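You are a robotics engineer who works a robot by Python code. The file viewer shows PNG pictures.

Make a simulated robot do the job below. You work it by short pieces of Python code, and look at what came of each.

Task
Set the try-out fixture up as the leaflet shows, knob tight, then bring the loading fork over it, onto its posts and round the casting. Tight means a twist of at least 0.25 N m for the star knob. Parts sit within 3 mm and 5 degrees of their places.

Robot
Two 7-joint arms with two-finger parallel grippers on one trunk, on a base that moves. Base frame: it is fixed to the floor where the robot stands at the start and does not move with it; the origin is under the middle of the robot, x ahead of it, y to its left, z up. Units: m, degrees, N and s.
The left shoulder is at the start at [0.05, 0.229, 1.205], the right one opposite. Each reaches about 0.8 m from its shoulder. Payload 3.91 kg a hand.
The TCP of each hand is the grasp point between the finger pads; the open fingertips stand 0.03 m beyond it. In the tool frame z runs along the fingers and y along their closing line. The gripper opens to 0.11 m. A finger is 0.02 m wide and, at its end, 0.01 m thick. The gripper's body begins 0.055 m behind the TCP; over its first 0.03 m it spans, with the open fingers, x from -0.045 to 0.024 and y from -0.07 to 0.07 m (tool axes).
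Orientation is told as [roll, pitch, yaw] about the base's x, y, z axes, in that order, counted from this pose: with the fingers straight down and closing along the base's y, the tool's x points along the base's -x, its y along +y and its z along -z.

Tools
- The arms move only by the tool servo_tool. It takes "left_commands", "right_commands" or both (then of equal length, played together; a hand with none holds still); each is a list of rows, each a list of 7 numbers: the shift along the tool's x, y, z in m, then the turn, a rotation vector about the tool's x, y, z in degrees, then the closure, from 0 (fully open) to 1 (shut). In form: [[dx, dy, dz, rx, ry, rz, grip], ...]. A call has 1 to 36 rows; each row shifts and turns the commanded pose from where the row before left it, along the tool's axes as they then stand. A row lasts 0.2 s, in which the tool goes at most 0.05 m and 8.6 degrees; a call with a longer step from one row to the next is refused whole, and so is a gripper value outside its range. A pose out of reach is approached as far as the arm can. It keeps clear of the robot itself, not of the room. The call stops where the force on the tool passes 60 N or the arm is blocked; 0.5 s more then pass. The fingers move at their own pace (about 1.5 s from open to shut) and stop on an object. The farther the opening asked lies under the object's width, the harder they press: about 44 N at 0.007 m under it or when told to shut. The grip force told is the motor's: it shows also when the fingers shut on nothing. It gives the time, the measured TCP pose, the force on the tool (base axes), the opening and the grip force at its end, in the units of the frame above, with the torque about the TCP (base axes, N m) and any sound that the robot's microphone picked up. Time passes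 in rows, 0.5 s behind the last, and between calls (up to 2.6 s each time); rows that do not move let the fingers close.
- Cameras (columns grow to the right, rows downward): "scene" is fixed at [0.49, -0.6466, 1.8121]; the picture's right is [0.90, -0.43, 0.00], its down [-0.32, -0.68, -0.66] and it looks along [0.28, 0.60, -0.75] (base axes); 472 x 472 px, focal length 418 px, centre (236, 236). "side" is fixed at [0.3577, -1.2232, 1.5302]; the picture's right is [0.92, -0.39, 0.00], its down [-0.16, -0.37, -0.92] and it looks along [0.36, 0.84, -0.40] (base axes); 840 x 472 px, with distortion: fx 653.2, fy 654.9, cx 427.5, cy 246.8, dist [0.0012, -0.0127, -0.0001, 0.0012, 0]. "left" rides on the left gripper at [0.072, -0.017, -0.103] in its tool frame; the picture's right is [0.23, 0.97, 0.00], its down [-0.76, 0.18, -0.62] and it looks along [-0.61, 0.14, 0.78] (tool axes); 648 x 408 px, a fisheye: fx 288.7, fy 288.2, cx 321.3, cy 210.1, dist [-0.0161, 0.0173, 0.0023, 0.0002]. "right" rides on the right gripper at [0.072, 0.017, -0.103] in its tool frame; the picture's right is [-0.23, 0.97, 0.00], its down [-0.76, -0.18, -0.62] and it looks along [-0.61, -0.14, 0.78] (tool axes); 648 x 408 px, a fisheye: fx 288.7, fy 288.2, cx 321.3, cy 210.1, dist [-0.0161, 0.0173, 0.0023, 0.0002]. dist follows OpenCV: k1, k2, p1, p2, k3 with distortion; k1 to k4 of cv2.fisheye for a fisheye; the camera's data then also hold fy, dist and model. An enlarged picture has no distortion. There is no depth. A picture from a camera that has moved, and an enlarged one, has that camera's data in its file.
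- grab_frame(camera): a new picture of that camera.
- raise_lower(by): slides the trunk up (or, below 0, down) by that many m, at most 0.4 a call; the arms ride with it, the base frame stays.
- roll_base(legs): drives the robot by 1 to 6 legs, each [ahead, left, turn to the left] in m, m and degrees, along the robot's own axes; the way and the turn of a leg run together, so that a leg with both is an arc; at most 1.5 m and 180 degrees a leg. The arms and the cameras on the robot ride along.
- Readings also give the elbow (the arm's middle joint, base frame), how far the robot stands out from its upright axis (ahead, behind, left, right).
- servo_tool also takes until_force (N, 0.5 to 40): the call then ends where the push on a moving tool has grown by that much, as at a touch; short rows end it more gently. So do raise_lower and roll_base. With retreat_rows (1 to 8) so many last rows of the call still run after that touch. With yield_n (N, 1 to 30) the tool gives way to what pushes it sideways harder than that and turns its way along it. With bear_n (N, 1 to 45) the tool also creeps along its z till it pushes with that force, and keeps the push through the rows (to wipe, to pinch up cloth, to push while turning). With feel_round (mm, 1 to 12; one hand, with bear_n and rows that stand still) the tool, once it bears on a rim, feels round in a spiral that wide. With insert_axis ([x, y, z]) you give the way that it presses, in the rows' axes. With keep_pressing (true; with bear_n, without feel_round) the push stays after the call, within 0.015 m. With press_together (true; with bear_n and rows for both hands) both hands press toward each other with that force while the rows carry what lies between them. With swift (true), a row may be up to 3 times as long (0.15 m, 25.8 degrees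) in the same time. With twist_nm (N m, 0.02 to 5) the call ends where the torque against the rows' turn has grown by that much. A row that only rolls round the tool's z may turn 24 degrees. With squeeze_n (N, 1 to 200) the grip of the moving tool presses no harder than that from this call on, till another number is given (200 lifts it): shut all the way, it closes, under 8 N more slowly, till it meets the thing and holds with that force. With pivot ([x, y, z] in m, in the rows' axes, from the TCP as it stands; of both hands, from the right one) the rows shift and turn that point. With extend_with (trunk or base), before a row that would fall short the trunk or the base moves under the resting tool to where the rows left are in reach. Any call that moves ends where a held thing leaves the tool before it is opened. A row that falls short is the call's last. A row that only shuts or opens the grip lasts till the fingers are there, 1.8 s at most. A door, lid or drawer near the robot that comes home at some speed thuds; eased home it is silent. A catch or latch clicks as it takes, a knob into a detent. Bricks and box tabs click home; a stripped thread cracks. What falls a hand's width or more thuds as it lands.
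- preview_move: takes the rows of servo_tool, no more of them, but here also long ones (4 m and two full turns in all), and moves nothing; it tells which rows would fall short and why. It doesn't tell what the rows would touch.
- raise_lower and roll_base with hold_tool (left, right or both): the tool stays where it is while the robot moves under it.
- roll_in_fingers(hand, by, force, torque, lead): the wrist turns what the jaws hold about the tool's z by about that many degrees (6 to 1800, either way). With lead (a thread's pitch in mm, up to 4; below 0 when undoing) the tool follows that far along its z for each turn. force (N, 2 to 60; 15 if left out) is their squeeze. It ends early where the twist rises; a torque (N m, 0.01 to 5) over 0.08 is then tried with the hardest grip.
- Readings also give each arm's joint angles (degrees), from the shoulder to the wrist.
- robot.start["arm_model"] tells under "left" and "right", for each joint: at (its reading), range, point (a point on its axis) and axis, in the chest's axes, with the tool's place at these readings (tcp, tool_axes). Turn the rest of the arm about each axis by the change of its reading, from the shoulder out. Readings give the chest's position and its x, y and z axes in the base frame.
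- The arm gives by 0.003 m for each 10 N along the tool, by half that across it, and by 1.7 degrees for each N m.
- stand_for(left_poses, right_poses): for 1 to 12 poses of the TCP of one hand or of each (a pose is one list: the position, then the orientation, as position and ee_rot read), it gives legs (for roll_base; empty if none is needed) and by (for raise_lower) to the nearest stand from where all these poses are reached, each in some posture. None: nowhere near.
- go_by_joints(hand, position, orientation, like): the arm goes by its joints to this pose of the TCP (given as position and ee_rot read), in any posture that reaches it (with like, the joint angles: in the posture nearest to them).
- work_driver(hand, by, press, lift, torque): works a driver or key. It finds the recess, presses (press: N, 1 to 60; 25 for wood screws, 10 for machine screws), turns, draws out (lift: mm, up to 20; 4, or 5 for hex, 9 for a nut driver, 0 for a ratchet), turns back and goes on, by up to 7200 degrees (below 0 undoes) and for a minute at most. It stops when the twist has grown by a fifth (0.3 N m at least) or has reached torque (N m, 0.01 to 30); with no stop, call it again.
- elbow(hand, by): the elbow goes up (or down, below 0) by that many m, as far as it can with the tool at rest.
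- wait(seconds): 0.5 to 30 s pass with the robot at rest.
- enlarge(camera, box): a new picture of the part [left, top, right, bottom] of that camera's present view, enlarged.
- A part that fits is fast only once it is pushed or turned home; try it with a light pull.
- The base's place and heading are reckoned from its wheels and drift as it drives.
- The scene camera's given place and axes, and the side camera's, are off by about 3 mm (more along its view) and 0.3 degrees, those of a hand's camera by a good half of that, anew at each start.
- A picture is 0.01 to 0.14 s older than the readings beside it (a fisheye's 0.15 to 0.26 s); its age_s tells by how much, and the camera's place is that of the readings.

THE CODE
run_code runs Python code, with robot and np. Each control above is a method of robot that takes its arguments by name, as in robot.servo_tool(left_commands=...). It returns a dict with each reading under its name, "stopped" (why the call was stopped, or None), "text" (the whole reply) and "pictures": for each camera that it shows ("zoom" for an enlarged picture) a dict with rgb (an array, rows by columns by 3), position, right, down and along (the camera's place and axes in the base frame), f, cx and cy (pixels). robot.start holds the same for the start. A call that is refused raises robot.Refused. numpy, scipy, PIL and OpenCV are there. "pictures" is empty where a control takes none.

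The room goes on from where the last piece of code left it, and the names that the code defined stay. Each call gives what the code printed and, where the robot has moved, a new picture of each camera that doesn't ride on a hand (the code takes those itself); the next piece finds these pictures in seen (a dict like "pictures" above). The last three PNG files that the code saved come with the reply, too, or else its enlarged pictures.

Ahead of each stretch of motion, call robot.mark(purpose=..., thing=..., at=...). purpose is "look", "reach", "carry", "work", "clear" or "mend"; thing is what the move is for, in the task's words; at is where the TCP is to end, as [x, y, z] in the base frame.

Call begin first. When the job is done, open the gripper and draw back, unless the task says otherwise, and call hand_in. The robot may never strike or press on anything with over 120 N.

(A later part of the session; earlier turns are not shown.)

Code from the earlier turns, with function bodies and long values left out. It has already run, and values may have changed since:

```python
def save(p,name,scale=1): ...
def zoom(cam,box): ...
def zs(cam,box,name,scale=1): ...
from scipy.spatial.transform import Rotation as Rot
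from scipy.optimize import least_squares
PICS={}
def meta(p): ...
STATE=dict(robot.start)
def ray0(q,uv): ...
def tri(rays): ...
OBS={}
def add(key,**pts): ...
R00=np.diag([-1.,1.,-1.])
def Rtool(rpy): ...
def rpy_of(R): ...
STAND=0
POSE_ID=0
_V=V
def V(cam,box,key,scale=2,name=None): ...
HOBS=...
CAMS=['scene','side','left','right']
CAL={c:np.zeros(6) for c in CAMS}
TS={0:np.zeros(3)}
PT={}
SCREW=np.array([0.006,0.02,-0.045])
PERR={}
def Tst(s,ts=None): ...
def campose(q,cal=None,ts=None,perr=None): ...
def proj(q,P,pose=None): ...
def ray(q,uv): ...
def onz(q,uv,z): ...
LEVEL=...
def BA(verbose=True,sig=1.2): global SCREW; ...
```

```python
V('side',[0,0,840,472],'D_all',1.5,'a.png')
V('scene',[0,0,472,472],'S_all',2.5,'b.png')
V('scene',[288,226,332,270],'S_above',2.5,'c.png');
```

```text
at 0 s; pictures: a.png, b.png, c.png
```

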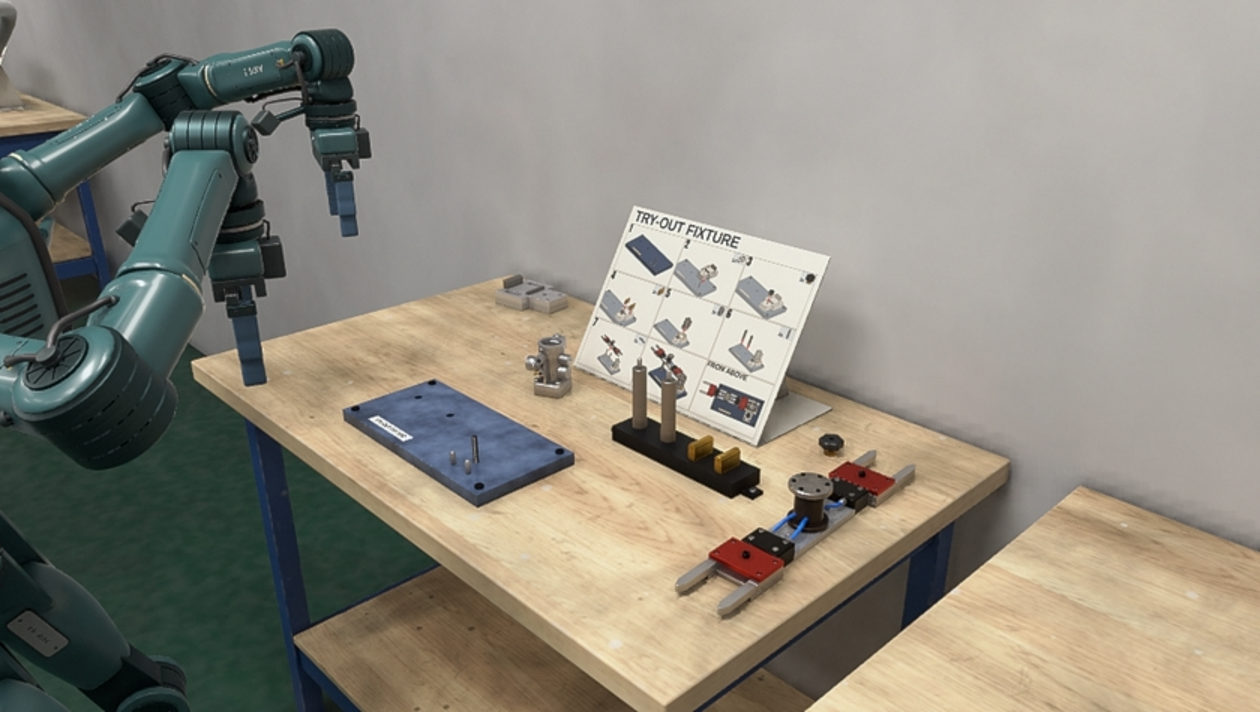

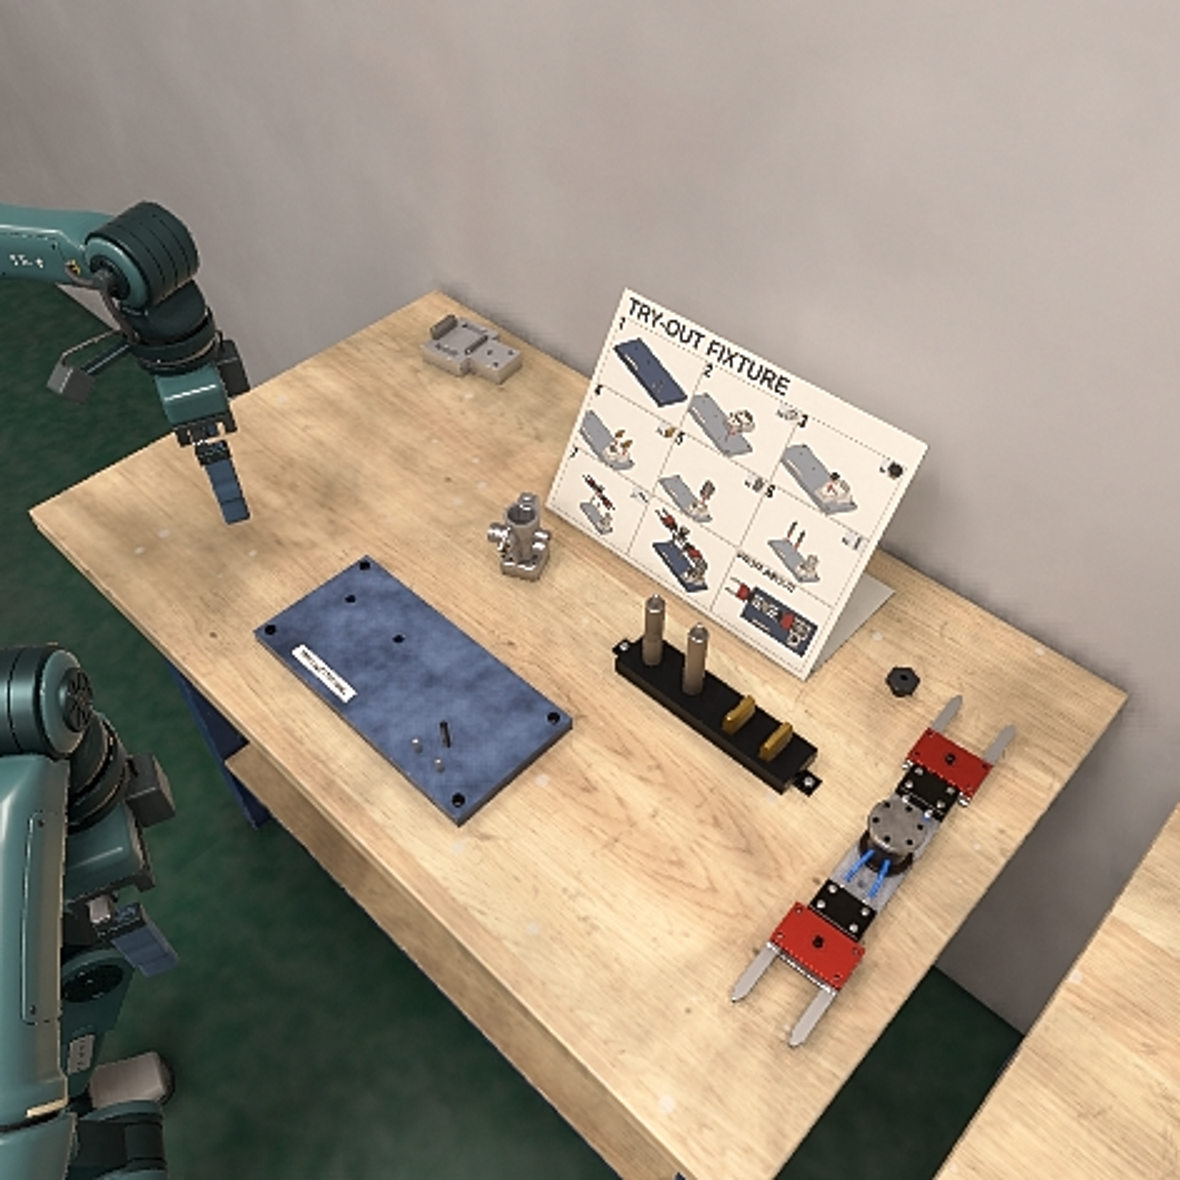

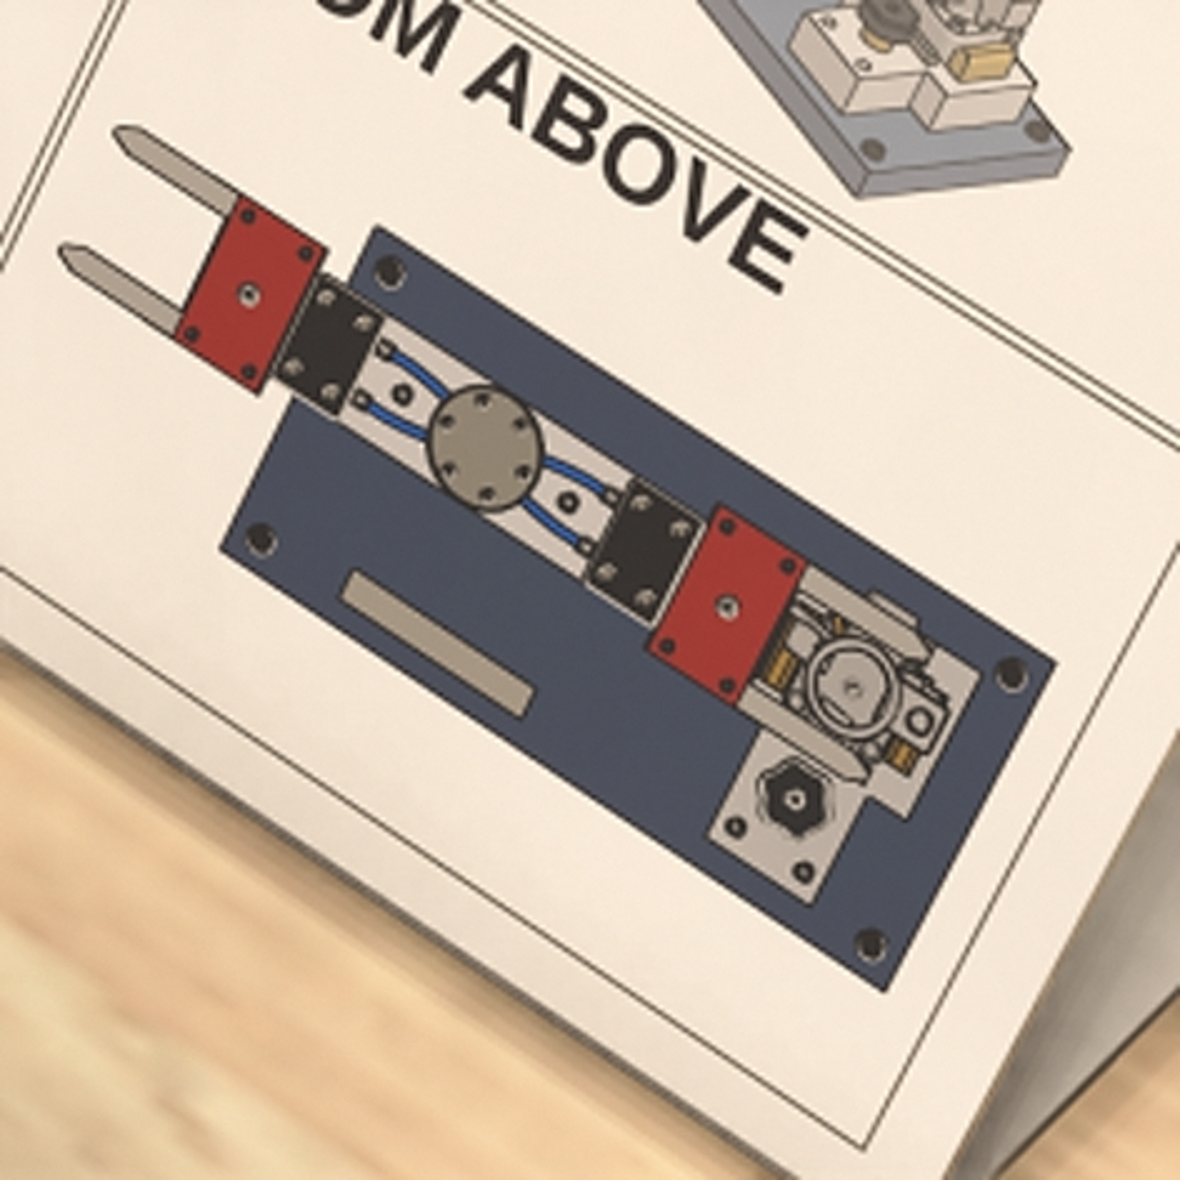

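```python
add('D_cast',cRim=(606,153),cTop=(660,95),cB1=(768,312),cT1=(500,318),cT2=(514,425),cRing=(514,229),cS1=(481,467),cS2=(666,498),cBr=(459,428),cRod=(448,358))
add('S_cast',cRim=(609,384),cTop=(671,204),cB1=(876,623),cT1=(468,694),cT2=(495,820),cRing=(473,540),cS1=(430,797),cS2=(727,869),cBr=(402,762),cRod=(388,745))
add('L_cast',cT1=(385,570),cT2=(374,450),cRing=(484,706),cS1=(563,379),cS2=(294,520),cBr=(587,408),cRod=(444,461),lfBLi=(930,941))
add('D_cast',lfBLi=(832,331)); add('S_cast',lfBLi=(903,290))
add('D_all',lfTL=(634,206),lfTR=(830,256),lfBL=(575,367),lfBack=(832,408),tFL=(191,362),tBR=(1009,461))
add('S_all',lfTL=(626,289),lfTR=(927,443),lfBL=(546,507),lfBack=(893,593),tFL=(29,513),tBR=(1128,696))
s=BA()
def plateframe():
    global PO,PA,PR
    PO=(PT['pFL']+PT['pBL']+PT['pBR']+PT['pFR'])/4; PO[2]=0
    v=(PT['pFL']-PT['pFR'])+(PT['pBL']-PT['pBR']); PA=np.degrees(np.arctan2(v[1],v[0]))-90
    PR=Rot.from_euler('z',PA,degrees=True).as_matrix()
plateframe()
def toP(p): return (np.asarray(p)-PO)@PR
def fromP(p): return PR@np.asarray(p,float)+PO
print(PO,PA)
for n,p in PT.items(): print(n,toP(p),end='; ')
print()
print('table FR',toP(onz('D_all',(669,702),0.838)),'BL',toP(onz('S_all',(436,291),0.838)),'robot',toP([0,0,0]))
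print('shelf corner',toP(tri([ray('D_all',(293,640)),ray('S_all',(226,762))])[0]))
print('wheel',onz('S_all',(165,1080),0.06))
```

```text
rms 0.6435896154600449 screw [ 0.0056  0.0166 -0.0476] TS {0: array([0., 0., 0.])}
scene [ 1.6 -1.9 -2.7] [-0.   -0.16 -0.42]
side [ 0.5  2.1 -1. ] [-0.04 -0.18  0.02]
left [ 0.5  1.8 -1. ] [-0.11  0.12 -0.07]
right [-0.6 -1.5  2. ] [-0.06  0.09  0.08]
[(('cS1', 'S_cast'), array([-0.1,  4.6])), (('cBr', 'S_cast'), array([-1.7, -4.3]))]
[0.6104 0.0872 0.    ] 20.97194978815645
pFL [-0.0849  0.1802  0.8569]; pBL [0.0849 0.1801 0.8571]; pBR [ 0.0844 -0.1802  0.8571]; pFR [-0.0844 -0.1801  0.8566]; h1 [0.025  0.1355 0.8571]; h2 [0.025  0.0452 0.8571]; lab1 [-0.0729  0.1209  0.8572]; lab2 [-0.0569  0.1208  0.8571]; lab3 [-0.0569  0.0201  0.8573]; lab4 [-0.073   0.0201  0.8572]; d1 [-0.0594 -0.0881  0.8771]; d2 [-0.0595 -0.1241  0.8772]; stud [-0.0335 -0.1067  0.8998]; pFRb [-0.0849 -0.1801  0.838 ]; pBRb [ 0.0842 -0.1802  0.838 ]; pFLb [-0.0851  0.1801  0.8379]; nA [0.4109 0.4547 0.8652]; nB [0.5056 0.4686 0.8653]; nC [0.4221 0.3806 0.8652]; nD [0.5159 0.3932 0.8653]; nE [0.4498 0.3254 0.8652]; nF [0.5047 0.3334 0.8651]; nG [0.4413 0.3821 0.8653]; nH [0.4968 0.3907 0.8652]; nS [0.472  0.3672 0.8652]; nh1 [0.4576 0.3388 0.8652]; nh2 [0.4934 0.344  0.8652]; nEb [0.4496 0.3256 0.8379]; nCb [0.4218 0.3804 0.8379]; nAb [0.4107 0.4551 0.8379]; nFb [0.5042 0.3328 0.838 ]; s1a [0.4221 0.4389 0.8653]; s1b [0.4346 0.4407 0.8653]; s1c [0.4401 0.4005 0.8654]; s1d [0.4275 0.3983 0.8656]; s2a [0.4875 0.4484 0.865 ]; s2b [0.4995 0.45   0.8652]; t1 [0.4367 0.4483 0.8659]; t2 [0.4835 0.4546 0.8659]; t3 [0.4346 0.458  0.8833]; l1 [0.4443 0.3949 0.8653]; l2 [0.4451 0.3865 0.8661]; l3 [0.4916 0.393  0.8665]; po1 [ 0.2056 -0.1897  0.9713]; po2 [ 0.2053 -0.2498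  0.9715]; ps1 [ 0.2049 -0.1903  0.957 ]; ps2 [ 0.2047 -0.2506  0.9568]; rFL [ 0.1759 -0.1604  0.861 ]; rFR [ 0.1742 -0.4008  0.8621]; rBR [ 0.2349 -0.4001  0.8607]; rFRb [ 0.1749 -0.4006  0.838 ]; rFLb [ 0.1751 -0.1607  0.8379]; rsR [ 0.2046 -0.4127  0.8462]; j1a [ 0.184  -0.313   0.8866]; j1b [ 0.1855 -0.3174  0.8853]; j1c [ 0.2247 -0.3122  0.8848]; j1d [ 0.2255 -0.317   0.8841]; j2a [ 0.1843 -0.3629  0.8863]; j2b [ 0.1854 -0.3675  0.885 ]; j2c [ 0.225  -0.3622  0.8847]; j2d [ 0.2258 -0.3671  0.8839]; rsL [ 0.205  -0.1481  0.8459]; fa1 [ 0.0717 -0.4925  0.862 ]; fa2 [ 0.0397 -0.4945  0.862 ]; fa3 [ 0.0431 -0.5563  0.862 ]; fa4 [ 0.075  -0.5547  0.8621]; fb1 [ 0.1111 -0.5035  0.8653]; fb2 [ 0.0903 -0.5046  0.8651]; fb3 [ 0.0923 -0.5407  0.8653]; fb4 [ 0.1133 -0.5394  0.8651]; fc1 [ 0.3318 -0.478   0.8621]; fc2 [ 0.2999 -0.4799  0.8621]; fc3 [ 0.3029 -0.5419  0.8621]; fc4 [ 0.3353 -0.54    0.862 ]; fd1 [ 0.282  -0.4941  0.8651]; fd3 [ 0.2631 -0.5313  0.8652]; fd4 [ 0.2845 -0.53    0.8649]; g1 [ 0.1967 -0.4988  0.9091]; g2 [ 0.2084 -0.5162  0.9086]; g3 [ 0.1985 -0.5351  0.9091]; g4 [ 0.1782 -0.536   0.9085]; g5 [ 0.1666 -0.5186  0.9088]; g6 [ 0.1754 -0.4999  0.9091]; fh1 [ 0.1424 -0.5196  0.8495]; ft1 [-0.0338 -0.4986  0.8554]; ft2 [-0.0304 -0.5606  0.8554]; ft3 [ 0.4055 -0.474   0.8549]; ft4 [ 0.409  -0.5358  0.8548]; knob [ 0.3782 -0.4159  0.8622]; lfBR [ 0.314  -0.33    0.8384]; cRim [0.2215 0.0361 0.9274]; cTop [0.2496 0.054  0.9266]; cB1 [0.2323 0.0018 0.9015]; cT1 [0.1862 0.0258 0.9068]; cT2 [0.1871 0.024  0.8847]; cRing [0.1974 0.0354 0.9187]; cS1 [0.1947 0.0453 0.8666]; cS2 [0.2123 0.0099 0.8662]; cBr [0.1929 0.0481 0.8741]; cRod [0.179  0.0334 0.8978]; lfBLi [0.3141 0.0804 0.8489]; lfTL [0.4603 0.0884 1.1024]; lfTR [ 0.4641 -0.3276  1.1019]; lfBL [0.3153 0.092  0.8357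]; lfBack [ 0.4973 -0.3313  0.8413]; tFL [-0.166   0.5862  0.8362]; tBR [ 0.5511 -0.6096  0.8356]; 
table FR [-0.161  -0.6118  0.838 ] BL [0.5501 0.5858 0.838 ] robot [-0.6012  0.1371  0.    ]
shelf corner [-0.1007  0.5089  0.2243]
wheel [0.0996 0.1033 0.06  ]
at 0 s; pictures: none, as the robot has not moved
```

```python
def poseP(u,v,z,yaw): 
    p=fromP([u,v,z]); y=(yaw+PA+180)%360-180
    return [float(p[0]),float(p[1]),float(p[2]),0.,0.,float(y)]
def SF(**k):
    r=robot.stand_for(**k); 
    legs=r.get('legs'); out=r['text']
    if legs:
        x,y,h=0,0,0
        for a,l,t in legs:
            tr=np.radians(t)
            if abs(tr)<1e-6: dx,dy=a,l
            else: dx=(a*np.sin(tr)-l*(1-np.cos(tr)))/tr; dy=(a*(1-np.cos(tr))+l*np.sin(tr))/tr
            x+=dx*np.cos(h)-dy*np.sin(h); y+=dx*np.sin(h)+dy*np.cos(h); h+=tr
        out+=f'  -> plate frame {toP([x,y,0])[:2]} heading {np.degrees(h)-PA:.0f}'
    return out
for hand in('left','right'):
    for yaw in(98,-82):
        print(hand,'nest',yaw,SF(**{hand+'_poses':[poseP(0.465,0.405,0.872,yaw),poseP(0.465,0.405,0.95,yaw)]}))
    print(hand,'knob',SF(**{hand+'_poses':[poseP(0.378,-0.416,0.875,0),poseP(0.378,-0.416,0.95,0)]}))
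print('all right',SF(right_poses=[poseP(0.378,-0.416,0.875,0),poseP(0.187,-0.517,0.9,0),poseP(0.205,-0.315,0.9,0),poseP(0.22,0.036,0.93,0),poseP(0.025,0.135,0.96,0),poseP(-0.033,-0.106,0.92,0)]))
```

```text
left nest 98 legs: [[0.45, 0.975, 0.0], [0.0, 0.0, -60.0]]
by: 0.0  -> plate frame [0.168  0.8864] heading -81
left nest -82 legs: [[0.45, 0.975, 0.0], [0.0, 0.0, -60.0]]
by: 0.0  -> plate frame [0.168  0.8864] heading -81
left knob legs: None
by: None
right nest 98 legs: [[0.45, 0.975, 0.0]]
by: 0.0  -> plate frame [0.168  0.8864] heading -21
right nest -82 legs: [[0.45, 0.975, 0.0]]
by: 0.0  -> plate frame [0.168  0.8864] heading -21
right knob legs: None
by: None
all right legs: None
by: None
at 0 s; pictures: scene, side
```

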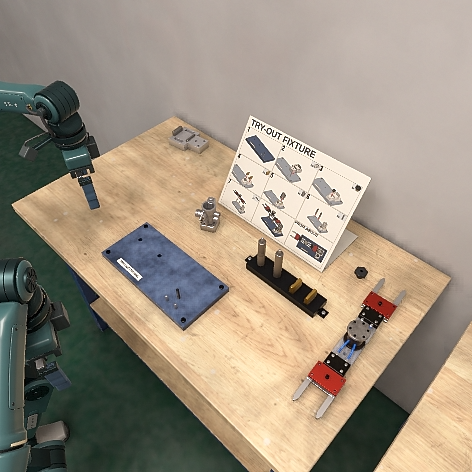

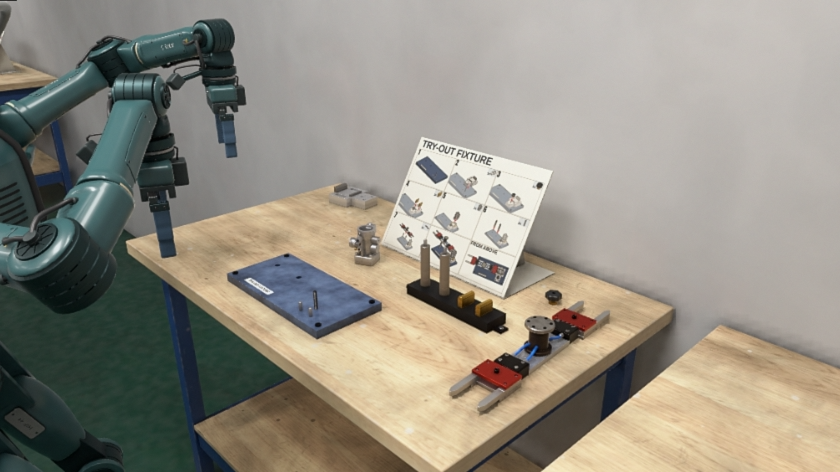

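```python
for u in (0.1,0.15,0.2,0.24,0.28,0.32,0.35):
    print(u,SF(right_poses=[poseP(u,-0.416,0.875,0)]).replace('\n',' '))
for tilt in (10,20,30,40):
    R=Rot.from_euler('z',PA,degrees=True).as_matrix()@Rot.from_euler('y',-tilt,degrees=True).as_matrix()@R00
    print('tilt',tilt,R[:,2],SF(right_poses=[list(map(float,list(fromP([0.378,-0.416,0.875]))+list(rpy_of(R))))]).replace('\n',' '))
AM=robot.start['arm_model']
def FK(hand,q,pts=False):
    m=AM[hand]; R=np.eye(3); t=np.zeros(3); P=[]
    for i in range(7):
        a=np.array(m['axis'][i]); a=a/np.linalg.norm(a); p=np.array(m['point'][i])
        P.append(R@p+t)
        Ri=Rot.from_rotvec(a*np.radians(q[i]-m['at'][i])).as_matrix()
        t=R@(p-Ri@p)+t; R=R@Ri
    tcp=R@np.array(m['tcp'])+t; Rt=R@np.array(m['tool_axes']).T
    return (tcp,Rt,np.array(P)) if pts else (tcp,Rt)
for h in('left','right'):
    P=np.array(AM[h]['point']); print(h,np.linalg.norm(P[3]-P[1]),np.linalg.norm(P[5]-P[3]),np.linalg.norm(P[5]-np.array(AM[h]['tcp'])))
    for e in (2,10,20,30,45,60,90):
        q=list(AM[h]['at']); q[3]=e; _,_,PP=FK(h,q,True); print(e,round(np.linalg.norm(PP[5]-PP[1]),3),end='; ')
    print()
```

```text
0.1 legs: [[0.225, -0.15, 0.0], [0.0, 0.0, 30.0]] by: 0.0  -> plate frame [-0.4448 -0.0835] heading 9
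0.15 legs: [[0.225, -0.15, 0.0], [0.0, 0.0, 60.0]] by: 0.0  -> plate frame [-0.4448 -0.0835] heading 39
0.2 legs: [[0.225, -0.15, 0.0], [0.0, 0.0, 60.0]] by: -0.1  -> plate frame [-0.4448 -0.0835] heading 39
0.24 legs: [[0.3, -0.3, 0.0], [0.0, 0.0, 60.0]] by: -0.1  -> plate frame [-0.4284 -0.2504] heading 39
0.28 legs: [[0.3, -0.3, 0.0], [0.0, 0.0, 90.0]] by: -0.1  -> plate frame [-0.4284 -0.2504] heading 69
0.32 legs: [[0.3, -0.3, 0.0], [0.0, 0.0, 90.0]] by: -0.1  -> plate frame [-0.4284 -0.2504] heading 69
0.35 legs: [[0.3, -0.3, 0.0], [0.0, 0.0, 90.0]] by: -0.1  -> plate frame [-0.4284 -0.2504] heading 69
tilt 10 [ 0.1621  0.0622 -0.9848] legs: [[0.3, -0.3, 0.0], [0.0, 0.0, 90.0]] by: -0.1  -> plate frame [-0.4284 -0.2504] heading 69
tilt 20 [ 0.3194  0.1224 -0.9397] legs: [[0.3, -0.3, 0.0], [0.0, 0.0, 90.0]] by: -0.1  -> plate frame [-0.4284 -0.2504] heading 69
tilt 30 [ 0.4669  0.179  -0.866 ] legs: [[0.3, -0.3, 0.0], [0.0, 0.0, 90.0]] by: -0.1  -> plate frame [-0.4284 -0.2504] heading 69
tilt 40 [ 0.6002  0.2301 -0.766 ] legs: [[0.3, -0.3, 0.0], [0.0, 0.0, 60.0]] by: -0.2  -> plate frame [-0.4284 -0.2504] heading 39
left 0.3106713375900648 0.30069115384394 0.19000010526312874
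2 0.611; 10 0.611; 20 0.608; 30 0.6; 45 0.579; 60 0.548; 90 0.46; 
right 0.31065366567932207 0.3007069171136574 0.19000002631578766
2 0.611; 10 0.611; 20 0.608; 30 0.6; 45 0.579; 60 0.548; 90 0.46;
at 0 s; pictures: scene, side
```

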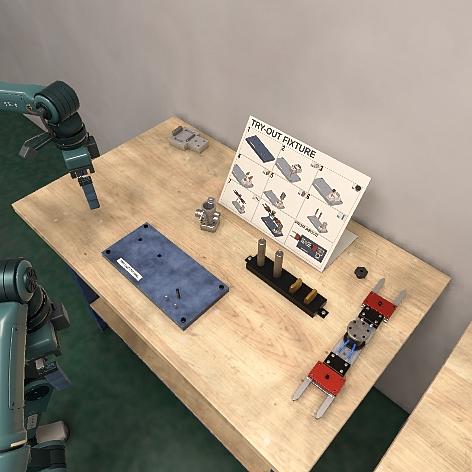

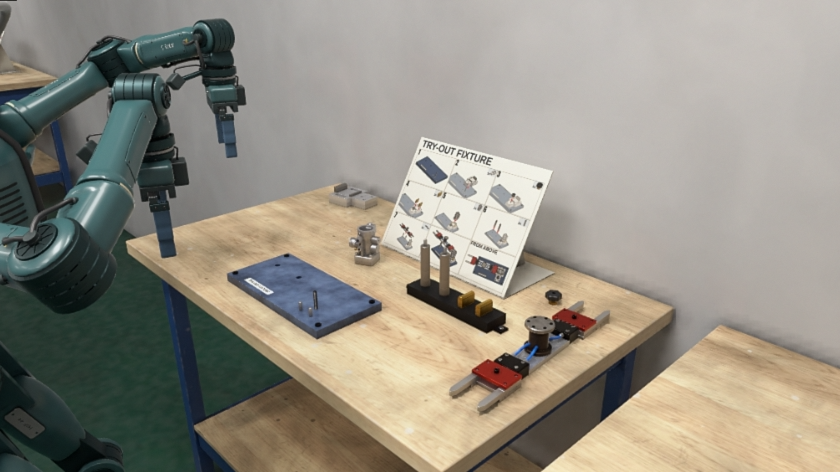

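```python
import time
t0=time.time()
for u,v in [(0.365,-0.416),(0.372,-0.416),(0.38,-0.3),(0.38,-0.2),(0.38,-0.1),(0.40,-0.2),(0.40,-0.1),(0.38,-0.5),(0.42,-0.15)]:
    print(u,v,SF(right_poses=[poseP(u,v,0.875,-30)]).replace('\n',' '))
print(time.time()-t0)
```

```text
0.365 -0.416 legs: [[0.3, -0.3, 0.0], [0.0, 0.0, 90.0]] by: -0.1  -> plate frame [-0.4284 -0.2504] heading 69
0.372 -0.416 legs: None by: None
0.38 -0.3 legs: [[0.3, -0.3, 0.0], [0.0, 0.0, 90.0]] by: -0.1  -> plate frame [-0.4284 -0.2504] heading 69
0.38 -0.2 legs: None by: None
0.38 -0.1 legs: None by: None
0.4 -0.2 legs: None by: None
0.4 -0.1 legs: None by: None
0.38 -0.5 legs: None by: None
0.42 -0.15 legs: None by: None
2.9138572216033936
at 0 s; pictures: scene, side
```

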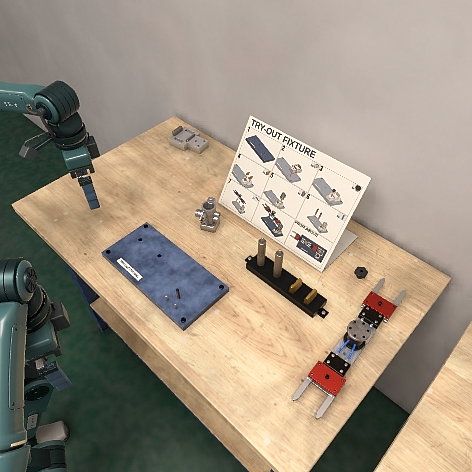

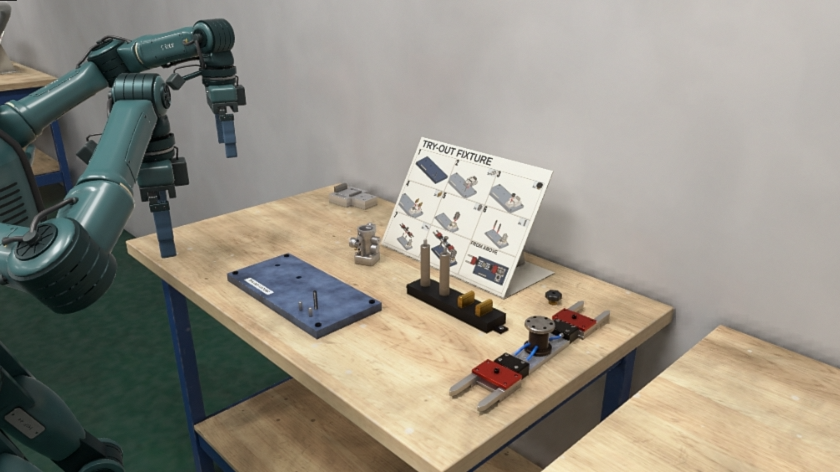

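```python
def intool(P,state,h): return (np.asarray(P)-state[h+'_position'])@Rtool(state[h+'_ee_rot'])
st=PICS['D_lf']['state']
for n,a,b in [('rail TL',(453,39),(181,332)),('rail BL',(466,141),(216,425)),('rail BR',(715,123),(502,347)),('box',(794,50),(566,147)),('tipL',(594,590),(452,818)),('tipR',(706,580),(572,782)),('carr',(533,219),(318,524))]:
    P,e=tri([ray('D_lf',a),ray('S_lf',b)]); print(n,intool(P,st,'left'),np.round(e,4))
print('left bench',toP(onz('D_all',(88,115),0.838)),toP(onz('D_all',(25,94),0.838)),toP(onz('D_all',(0,140),0.838)),toP(onz('D_all',(103,300),0.)))
print('right bench',toP(onz('D_all',(1080,487),0.838)),toP(onz('D_all',(806,711),0.838)))
V('side',[294,284,328,318],'D_stud',1.5,'a.png')
V('scene',[348,259,374,285],'S_knob',2,'b.png')
V('side',[540,284,568,310],'D_knob',1.5,'c.png');
```

```text
rail TL [ 0.0226 -0.0546 -0.073 ] [0.0003 0.0003]
rail BL [ 0.0228 -0.0548 -0.0541] [0.0004 0.0004]
rail BR [-0.0226 -0.0552 -0.0538] [0.0002 0.0002]
box [-0.0439 -0.0147 -0.0583] [0.0003 0.0003]
tipL [ 0.0105 -0.0648  0.0309] [0.0002 0.0002]
tipR [-0.0102 -0.0648  0.0312] [0. 0.]
carr [ 0.0137 -0.0701 -0.0418] [0. 0.]
left bench [0.5737 3.6298 0.838 ] [0.5544 4.524  0.838 ] [0.1473 3.2334 0.838 ] [0.4789 3.6847 0.    ]
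right bench [ 0.546  -0.7149  0.838 ] [-0.0733 -0.7138  0.838 ]
at 0 s; pictures: a.png, b.png, c.png
```

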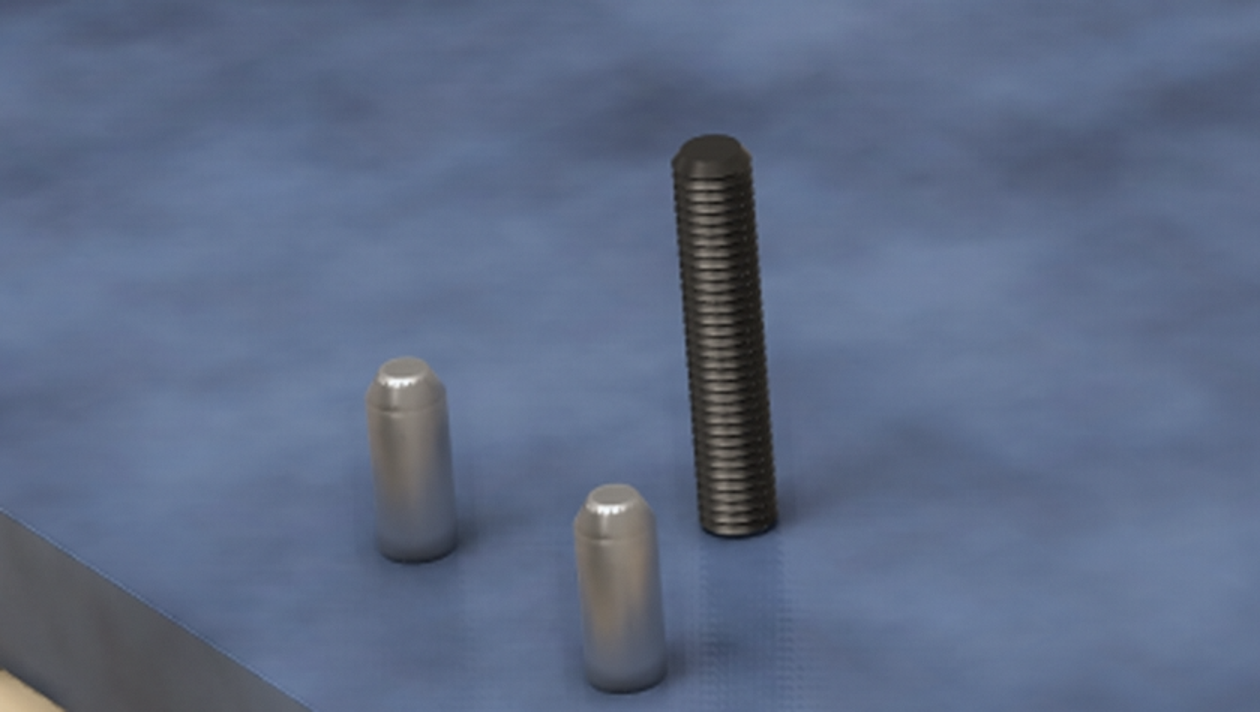

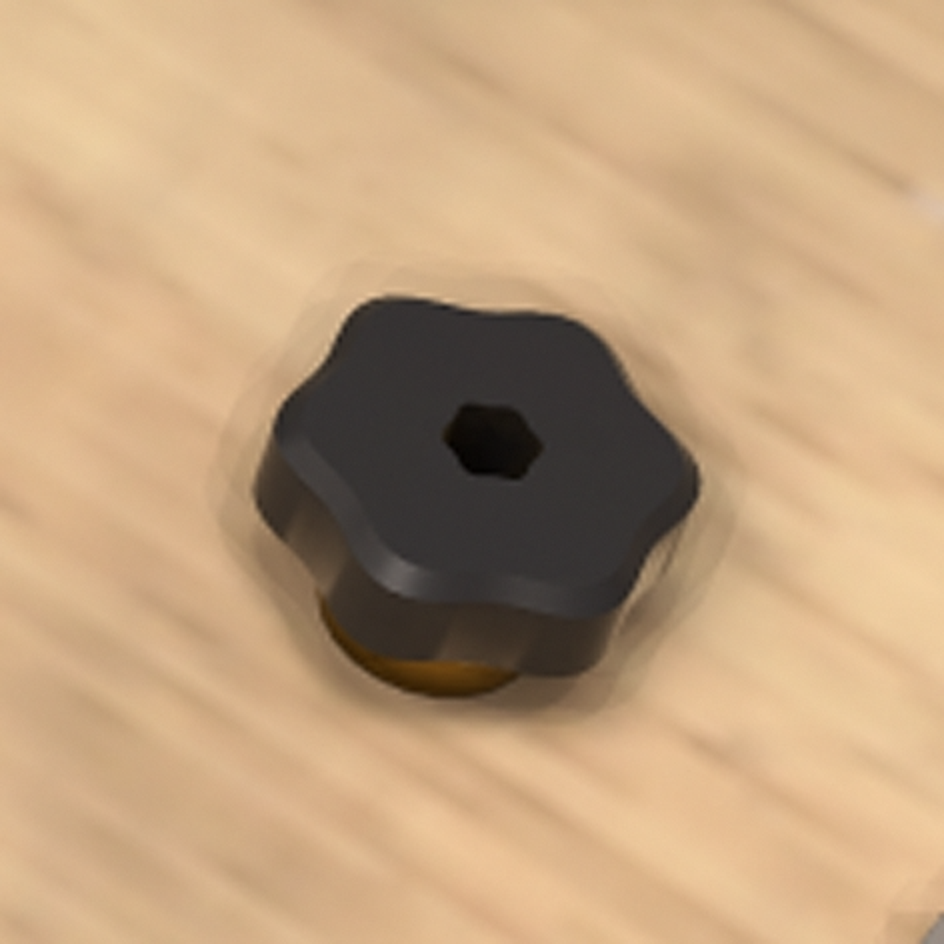

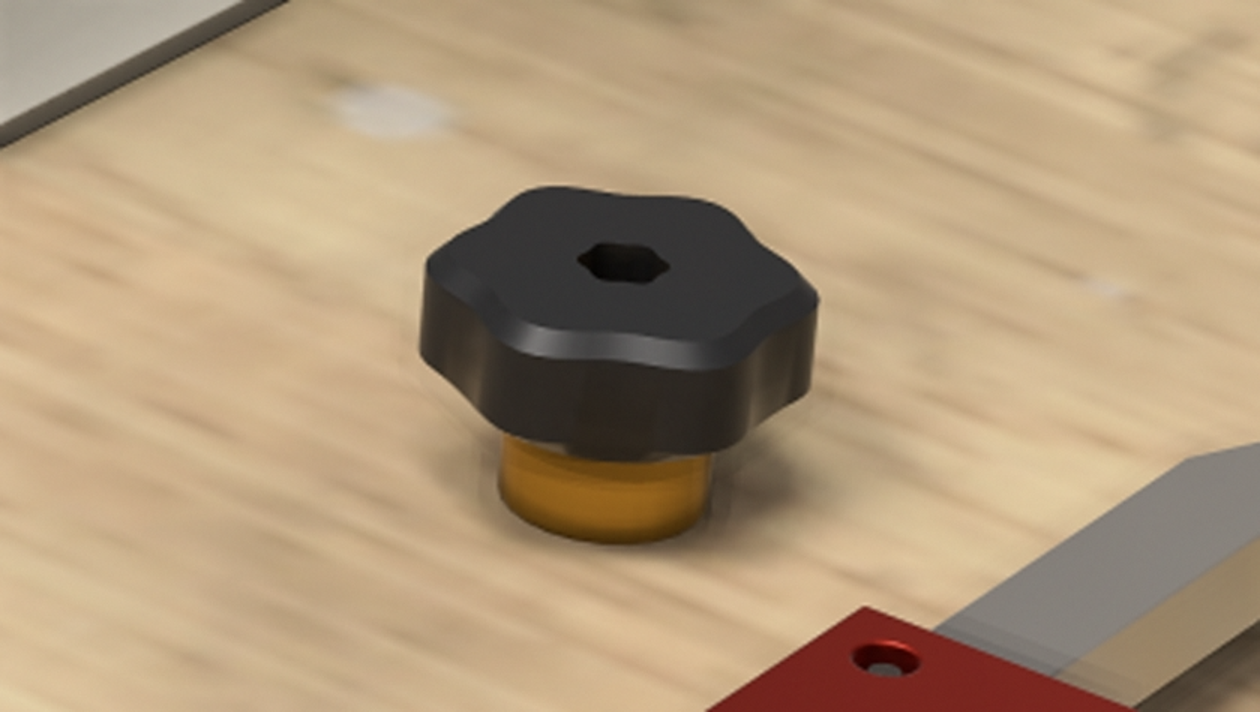

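```python
add('D_stud',d1=(404,368),d2=(613,495),stud=(711,148)); 
for n in('d1','d2','stud'): OBS[n].pop('D_plate')
PICS['D_stud']['sig']=2.5; PICS['D_knob']['sig']=2.5; PICS['S_knob']['sig']=2.5
for k in('D_cast','S_cast','L_cast'): PICS[k]['sig']=2.5
add('D_knob',knob=(623,264)); add('S_knob',knob=(493,441))
s=BA(); plateframe()
for n in('d1','d2','stud','knob'): print(n,toP(PT[n]))
# thread pitch
q=PICS['D_stud']; g=q['rgb'].astype(float).mean(2)
zz=np.arange(0.859,0.896,0.00005); C,_=campose(q); d=(C-PT['stud']); d[2]=0; d/=np.linalg.norm(d)
uv=proj(q,np.array([[PT['stud'][0]+d[0]*.004,PT['stud'][1]+d[1]*.004,z] for z in zz]))
from scipy.ndimage import map_coordinates
pr=map_coordinates(g,[uv[:,1],uv[:,0]],order=1); pr-=pr.mean()
ps=np.arange(0.8,2.2,0.01); print('pitch',ps[np.argmax([abs((pr*np.exp(2j*np.pi*zz*1000/p)).sum()) for p in ps])])
def width(k,u1,u2,P): 
    q=PICS[k]; C,R=campose(q); return abs(u2-u1)/q['f']*((np.asarray(P)-C)@R[2])
print('stud',width('D_stud',672,753,PT['stud']),'dowel',width('D_stud',366,447,PT['d1']),'tip',width('D_stud',380,428,PT['d1']))
print('hub',width('D_knob',499,713,PT['knob']),'post',width('D_rack',361,428,PT['ps1']),'pin',width('D_rack',382,407,PT['ps1']),'plate hole',width('D_plate',566,606,PT['h2']),'nest holes',width('D_nest',706,751,PT['nS']),width('D_nest',739,781,PT['nh1']))
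print('flange',width('D_fork',602,757,PT['g1']),'neck',width('D_fork',622,724,PT['g1']),'fork hole',width('S_fork',537,566,PT['fh1']),'rim',width('D_cast',492,720,PT['cRim']))
for uv in [(275,435),(375,296),(590,325),(700,485),(600,613),(390,596)]:
    p=toP(onz('S_knob',uv,0.860))-toP(PT['knob']); print(np.round(np.hypot(*p[:2])*1000,1),np.round(np.degrees(np.arctan2(p[1],p[0])),1))
for uv in [(493+(542-443)/2,447),(443,437),(475,403),(520,405),(525,479),(467,476)]:
    p=toP(onz('S_knob',uv,0.8622))-toP(PT['knob']); print('hex',np.round(np.hypot(*p[:2])*1000,1),np.round(np.degrees(np.arctan2(p[1],p[0])),1))
# nest frame: origin stud hole, a from tab toward the tall stop
def fit2d(model,meas):
    M=np.array(model)[:,:2]; X=np.array(meas)[:,:2]; mm,xm=M.mean(0),X.mean(0); H=(M-mm).T@(X-xm)
    th=np.arctan2(H[0,1]-H[1,0],H[0,0]+H[1,1]); R=np.array([[np.cos(th),-np.sin(th)],[np.sin(th),np.cos(th)]]); t=xm-R@mm
    return t,np.degrees(th),np.abs(M@R.T+t-X).max()
a=(PT['nA']+PT['nB']-PT['nE']-PT['nF']); NA=np.degrees(np.arctan2(a[1],a[0])); NR=Rot.from_euler('z',NA,degrees=True).as_matrix()
print('nest dir',NA-PA)
for n in ['nA','nB','nC','nD','nE','nF','nG','nH','nS','nh1','nh2','s1a','s1b','s1c','s1d','s2a','s2b','t1','t2','t3','l1','l2','l3']: print(n,np.round(((PT[n]-PT['nS'])@NR)*1000,1),end='; ')
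```

```text
rms 0.6590782927670904 screw [ 0.0056  0.0164 -0.0476] TS {0: array([0., 0., 0.])}
scene [ 1.6 -2.1 -2.6] [-0.   -0.16 -0.41]
side [ 0.4  1.9 -1. ] [-0.03 -0.18  0.02]
left [ 0.4  1.6 -1.1] [-0.07  0.09 -0.07]
right [-0.5 -1.5  2. ] [-0.06  0.07  0.09]
[(('cBr', 'S_cast'), array([-1.9, -3.7]))]
d1 [-0.0594 -0.0881  0.8774]
d2 [-0.0595 -0.1241  0.8774]
stud [-0.0335 -0.1066  0.8997]
knob [ 0.378  -0.4161  0.8624]
pitch 1.2500000000000004
stud 0.008038650048532991 dowel 0.008065637535352317 tip 0.004779637057986558
hub 0.020364682833471447 post 0.021607862419976018 pin 0.008062635231334336 plate hole 0.012979448702728352 nest holes 0.009677889538908637 0.008907316119491448
flange 0.057864255681409196 neck 0.038078413416153145 fork hole 0.009677797117290719 rim 0.04391969134387094
18.3 125.9
18.8 63.2
18.9 3.4
18.5 -56.4
18.2 -115.3
18.9 -173.6
hex 4.4 -54.3
hex 4.2 126.4
hex 4.3 51.7
hex 5.2 3.8
hex 4.6 -108.9
hex 4.7 -174.3
nest dir 98.19143655889094
nA [95.3 48.1 -0. ]; nB [ 95.5 -47.7   0. ]; nC [20.3 47.5 -0.1]; nD [ 19.5 -47.1   0.1]; nE [-38.3  27.9  -0. ]; nF [-38.1 -27.6  -0.2]; nG [19.1 28.2  0.1]; nH [ 19.7 -27.9  -0. ]; nS [0. 0. 0.]; nh1 [-26.   18.3  -0. ]; nh2 [-26.  -17.9  -0. ]; s1a [78.1 39.2  0.1]; s1b [78.1 26.5  0.1]; s1c [37.5 26.9  0.1]; s1d [37.1 39.6  0.4]; s2a [ 78.2 -26.9  -0.2]; s2b [ 78.  -39.1  -0.1]; t1 [85.3 23.4  0.7]; t2 [ 84.8 -23.8   0.7]; t3 [95.2 24.1 18.1]; l1 [31.4 23.5  0.1]; l2 [22.9 23.9  0.8]; l3 [ 22.7 -23.1   1.3];
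at 0 s; pictures: none, as the robot has not moved
```

```python
V('side',[0,270,240,472],'D_leg',1.5,'a.png')
V('scene',[0,330,140,472],'S_leg',2,'b.png')
V('side',[60,10,270,160],'D_hand',1.5,'c.png');
```

```text
at 0 s; pictures: a.png, b.png, c.png
```

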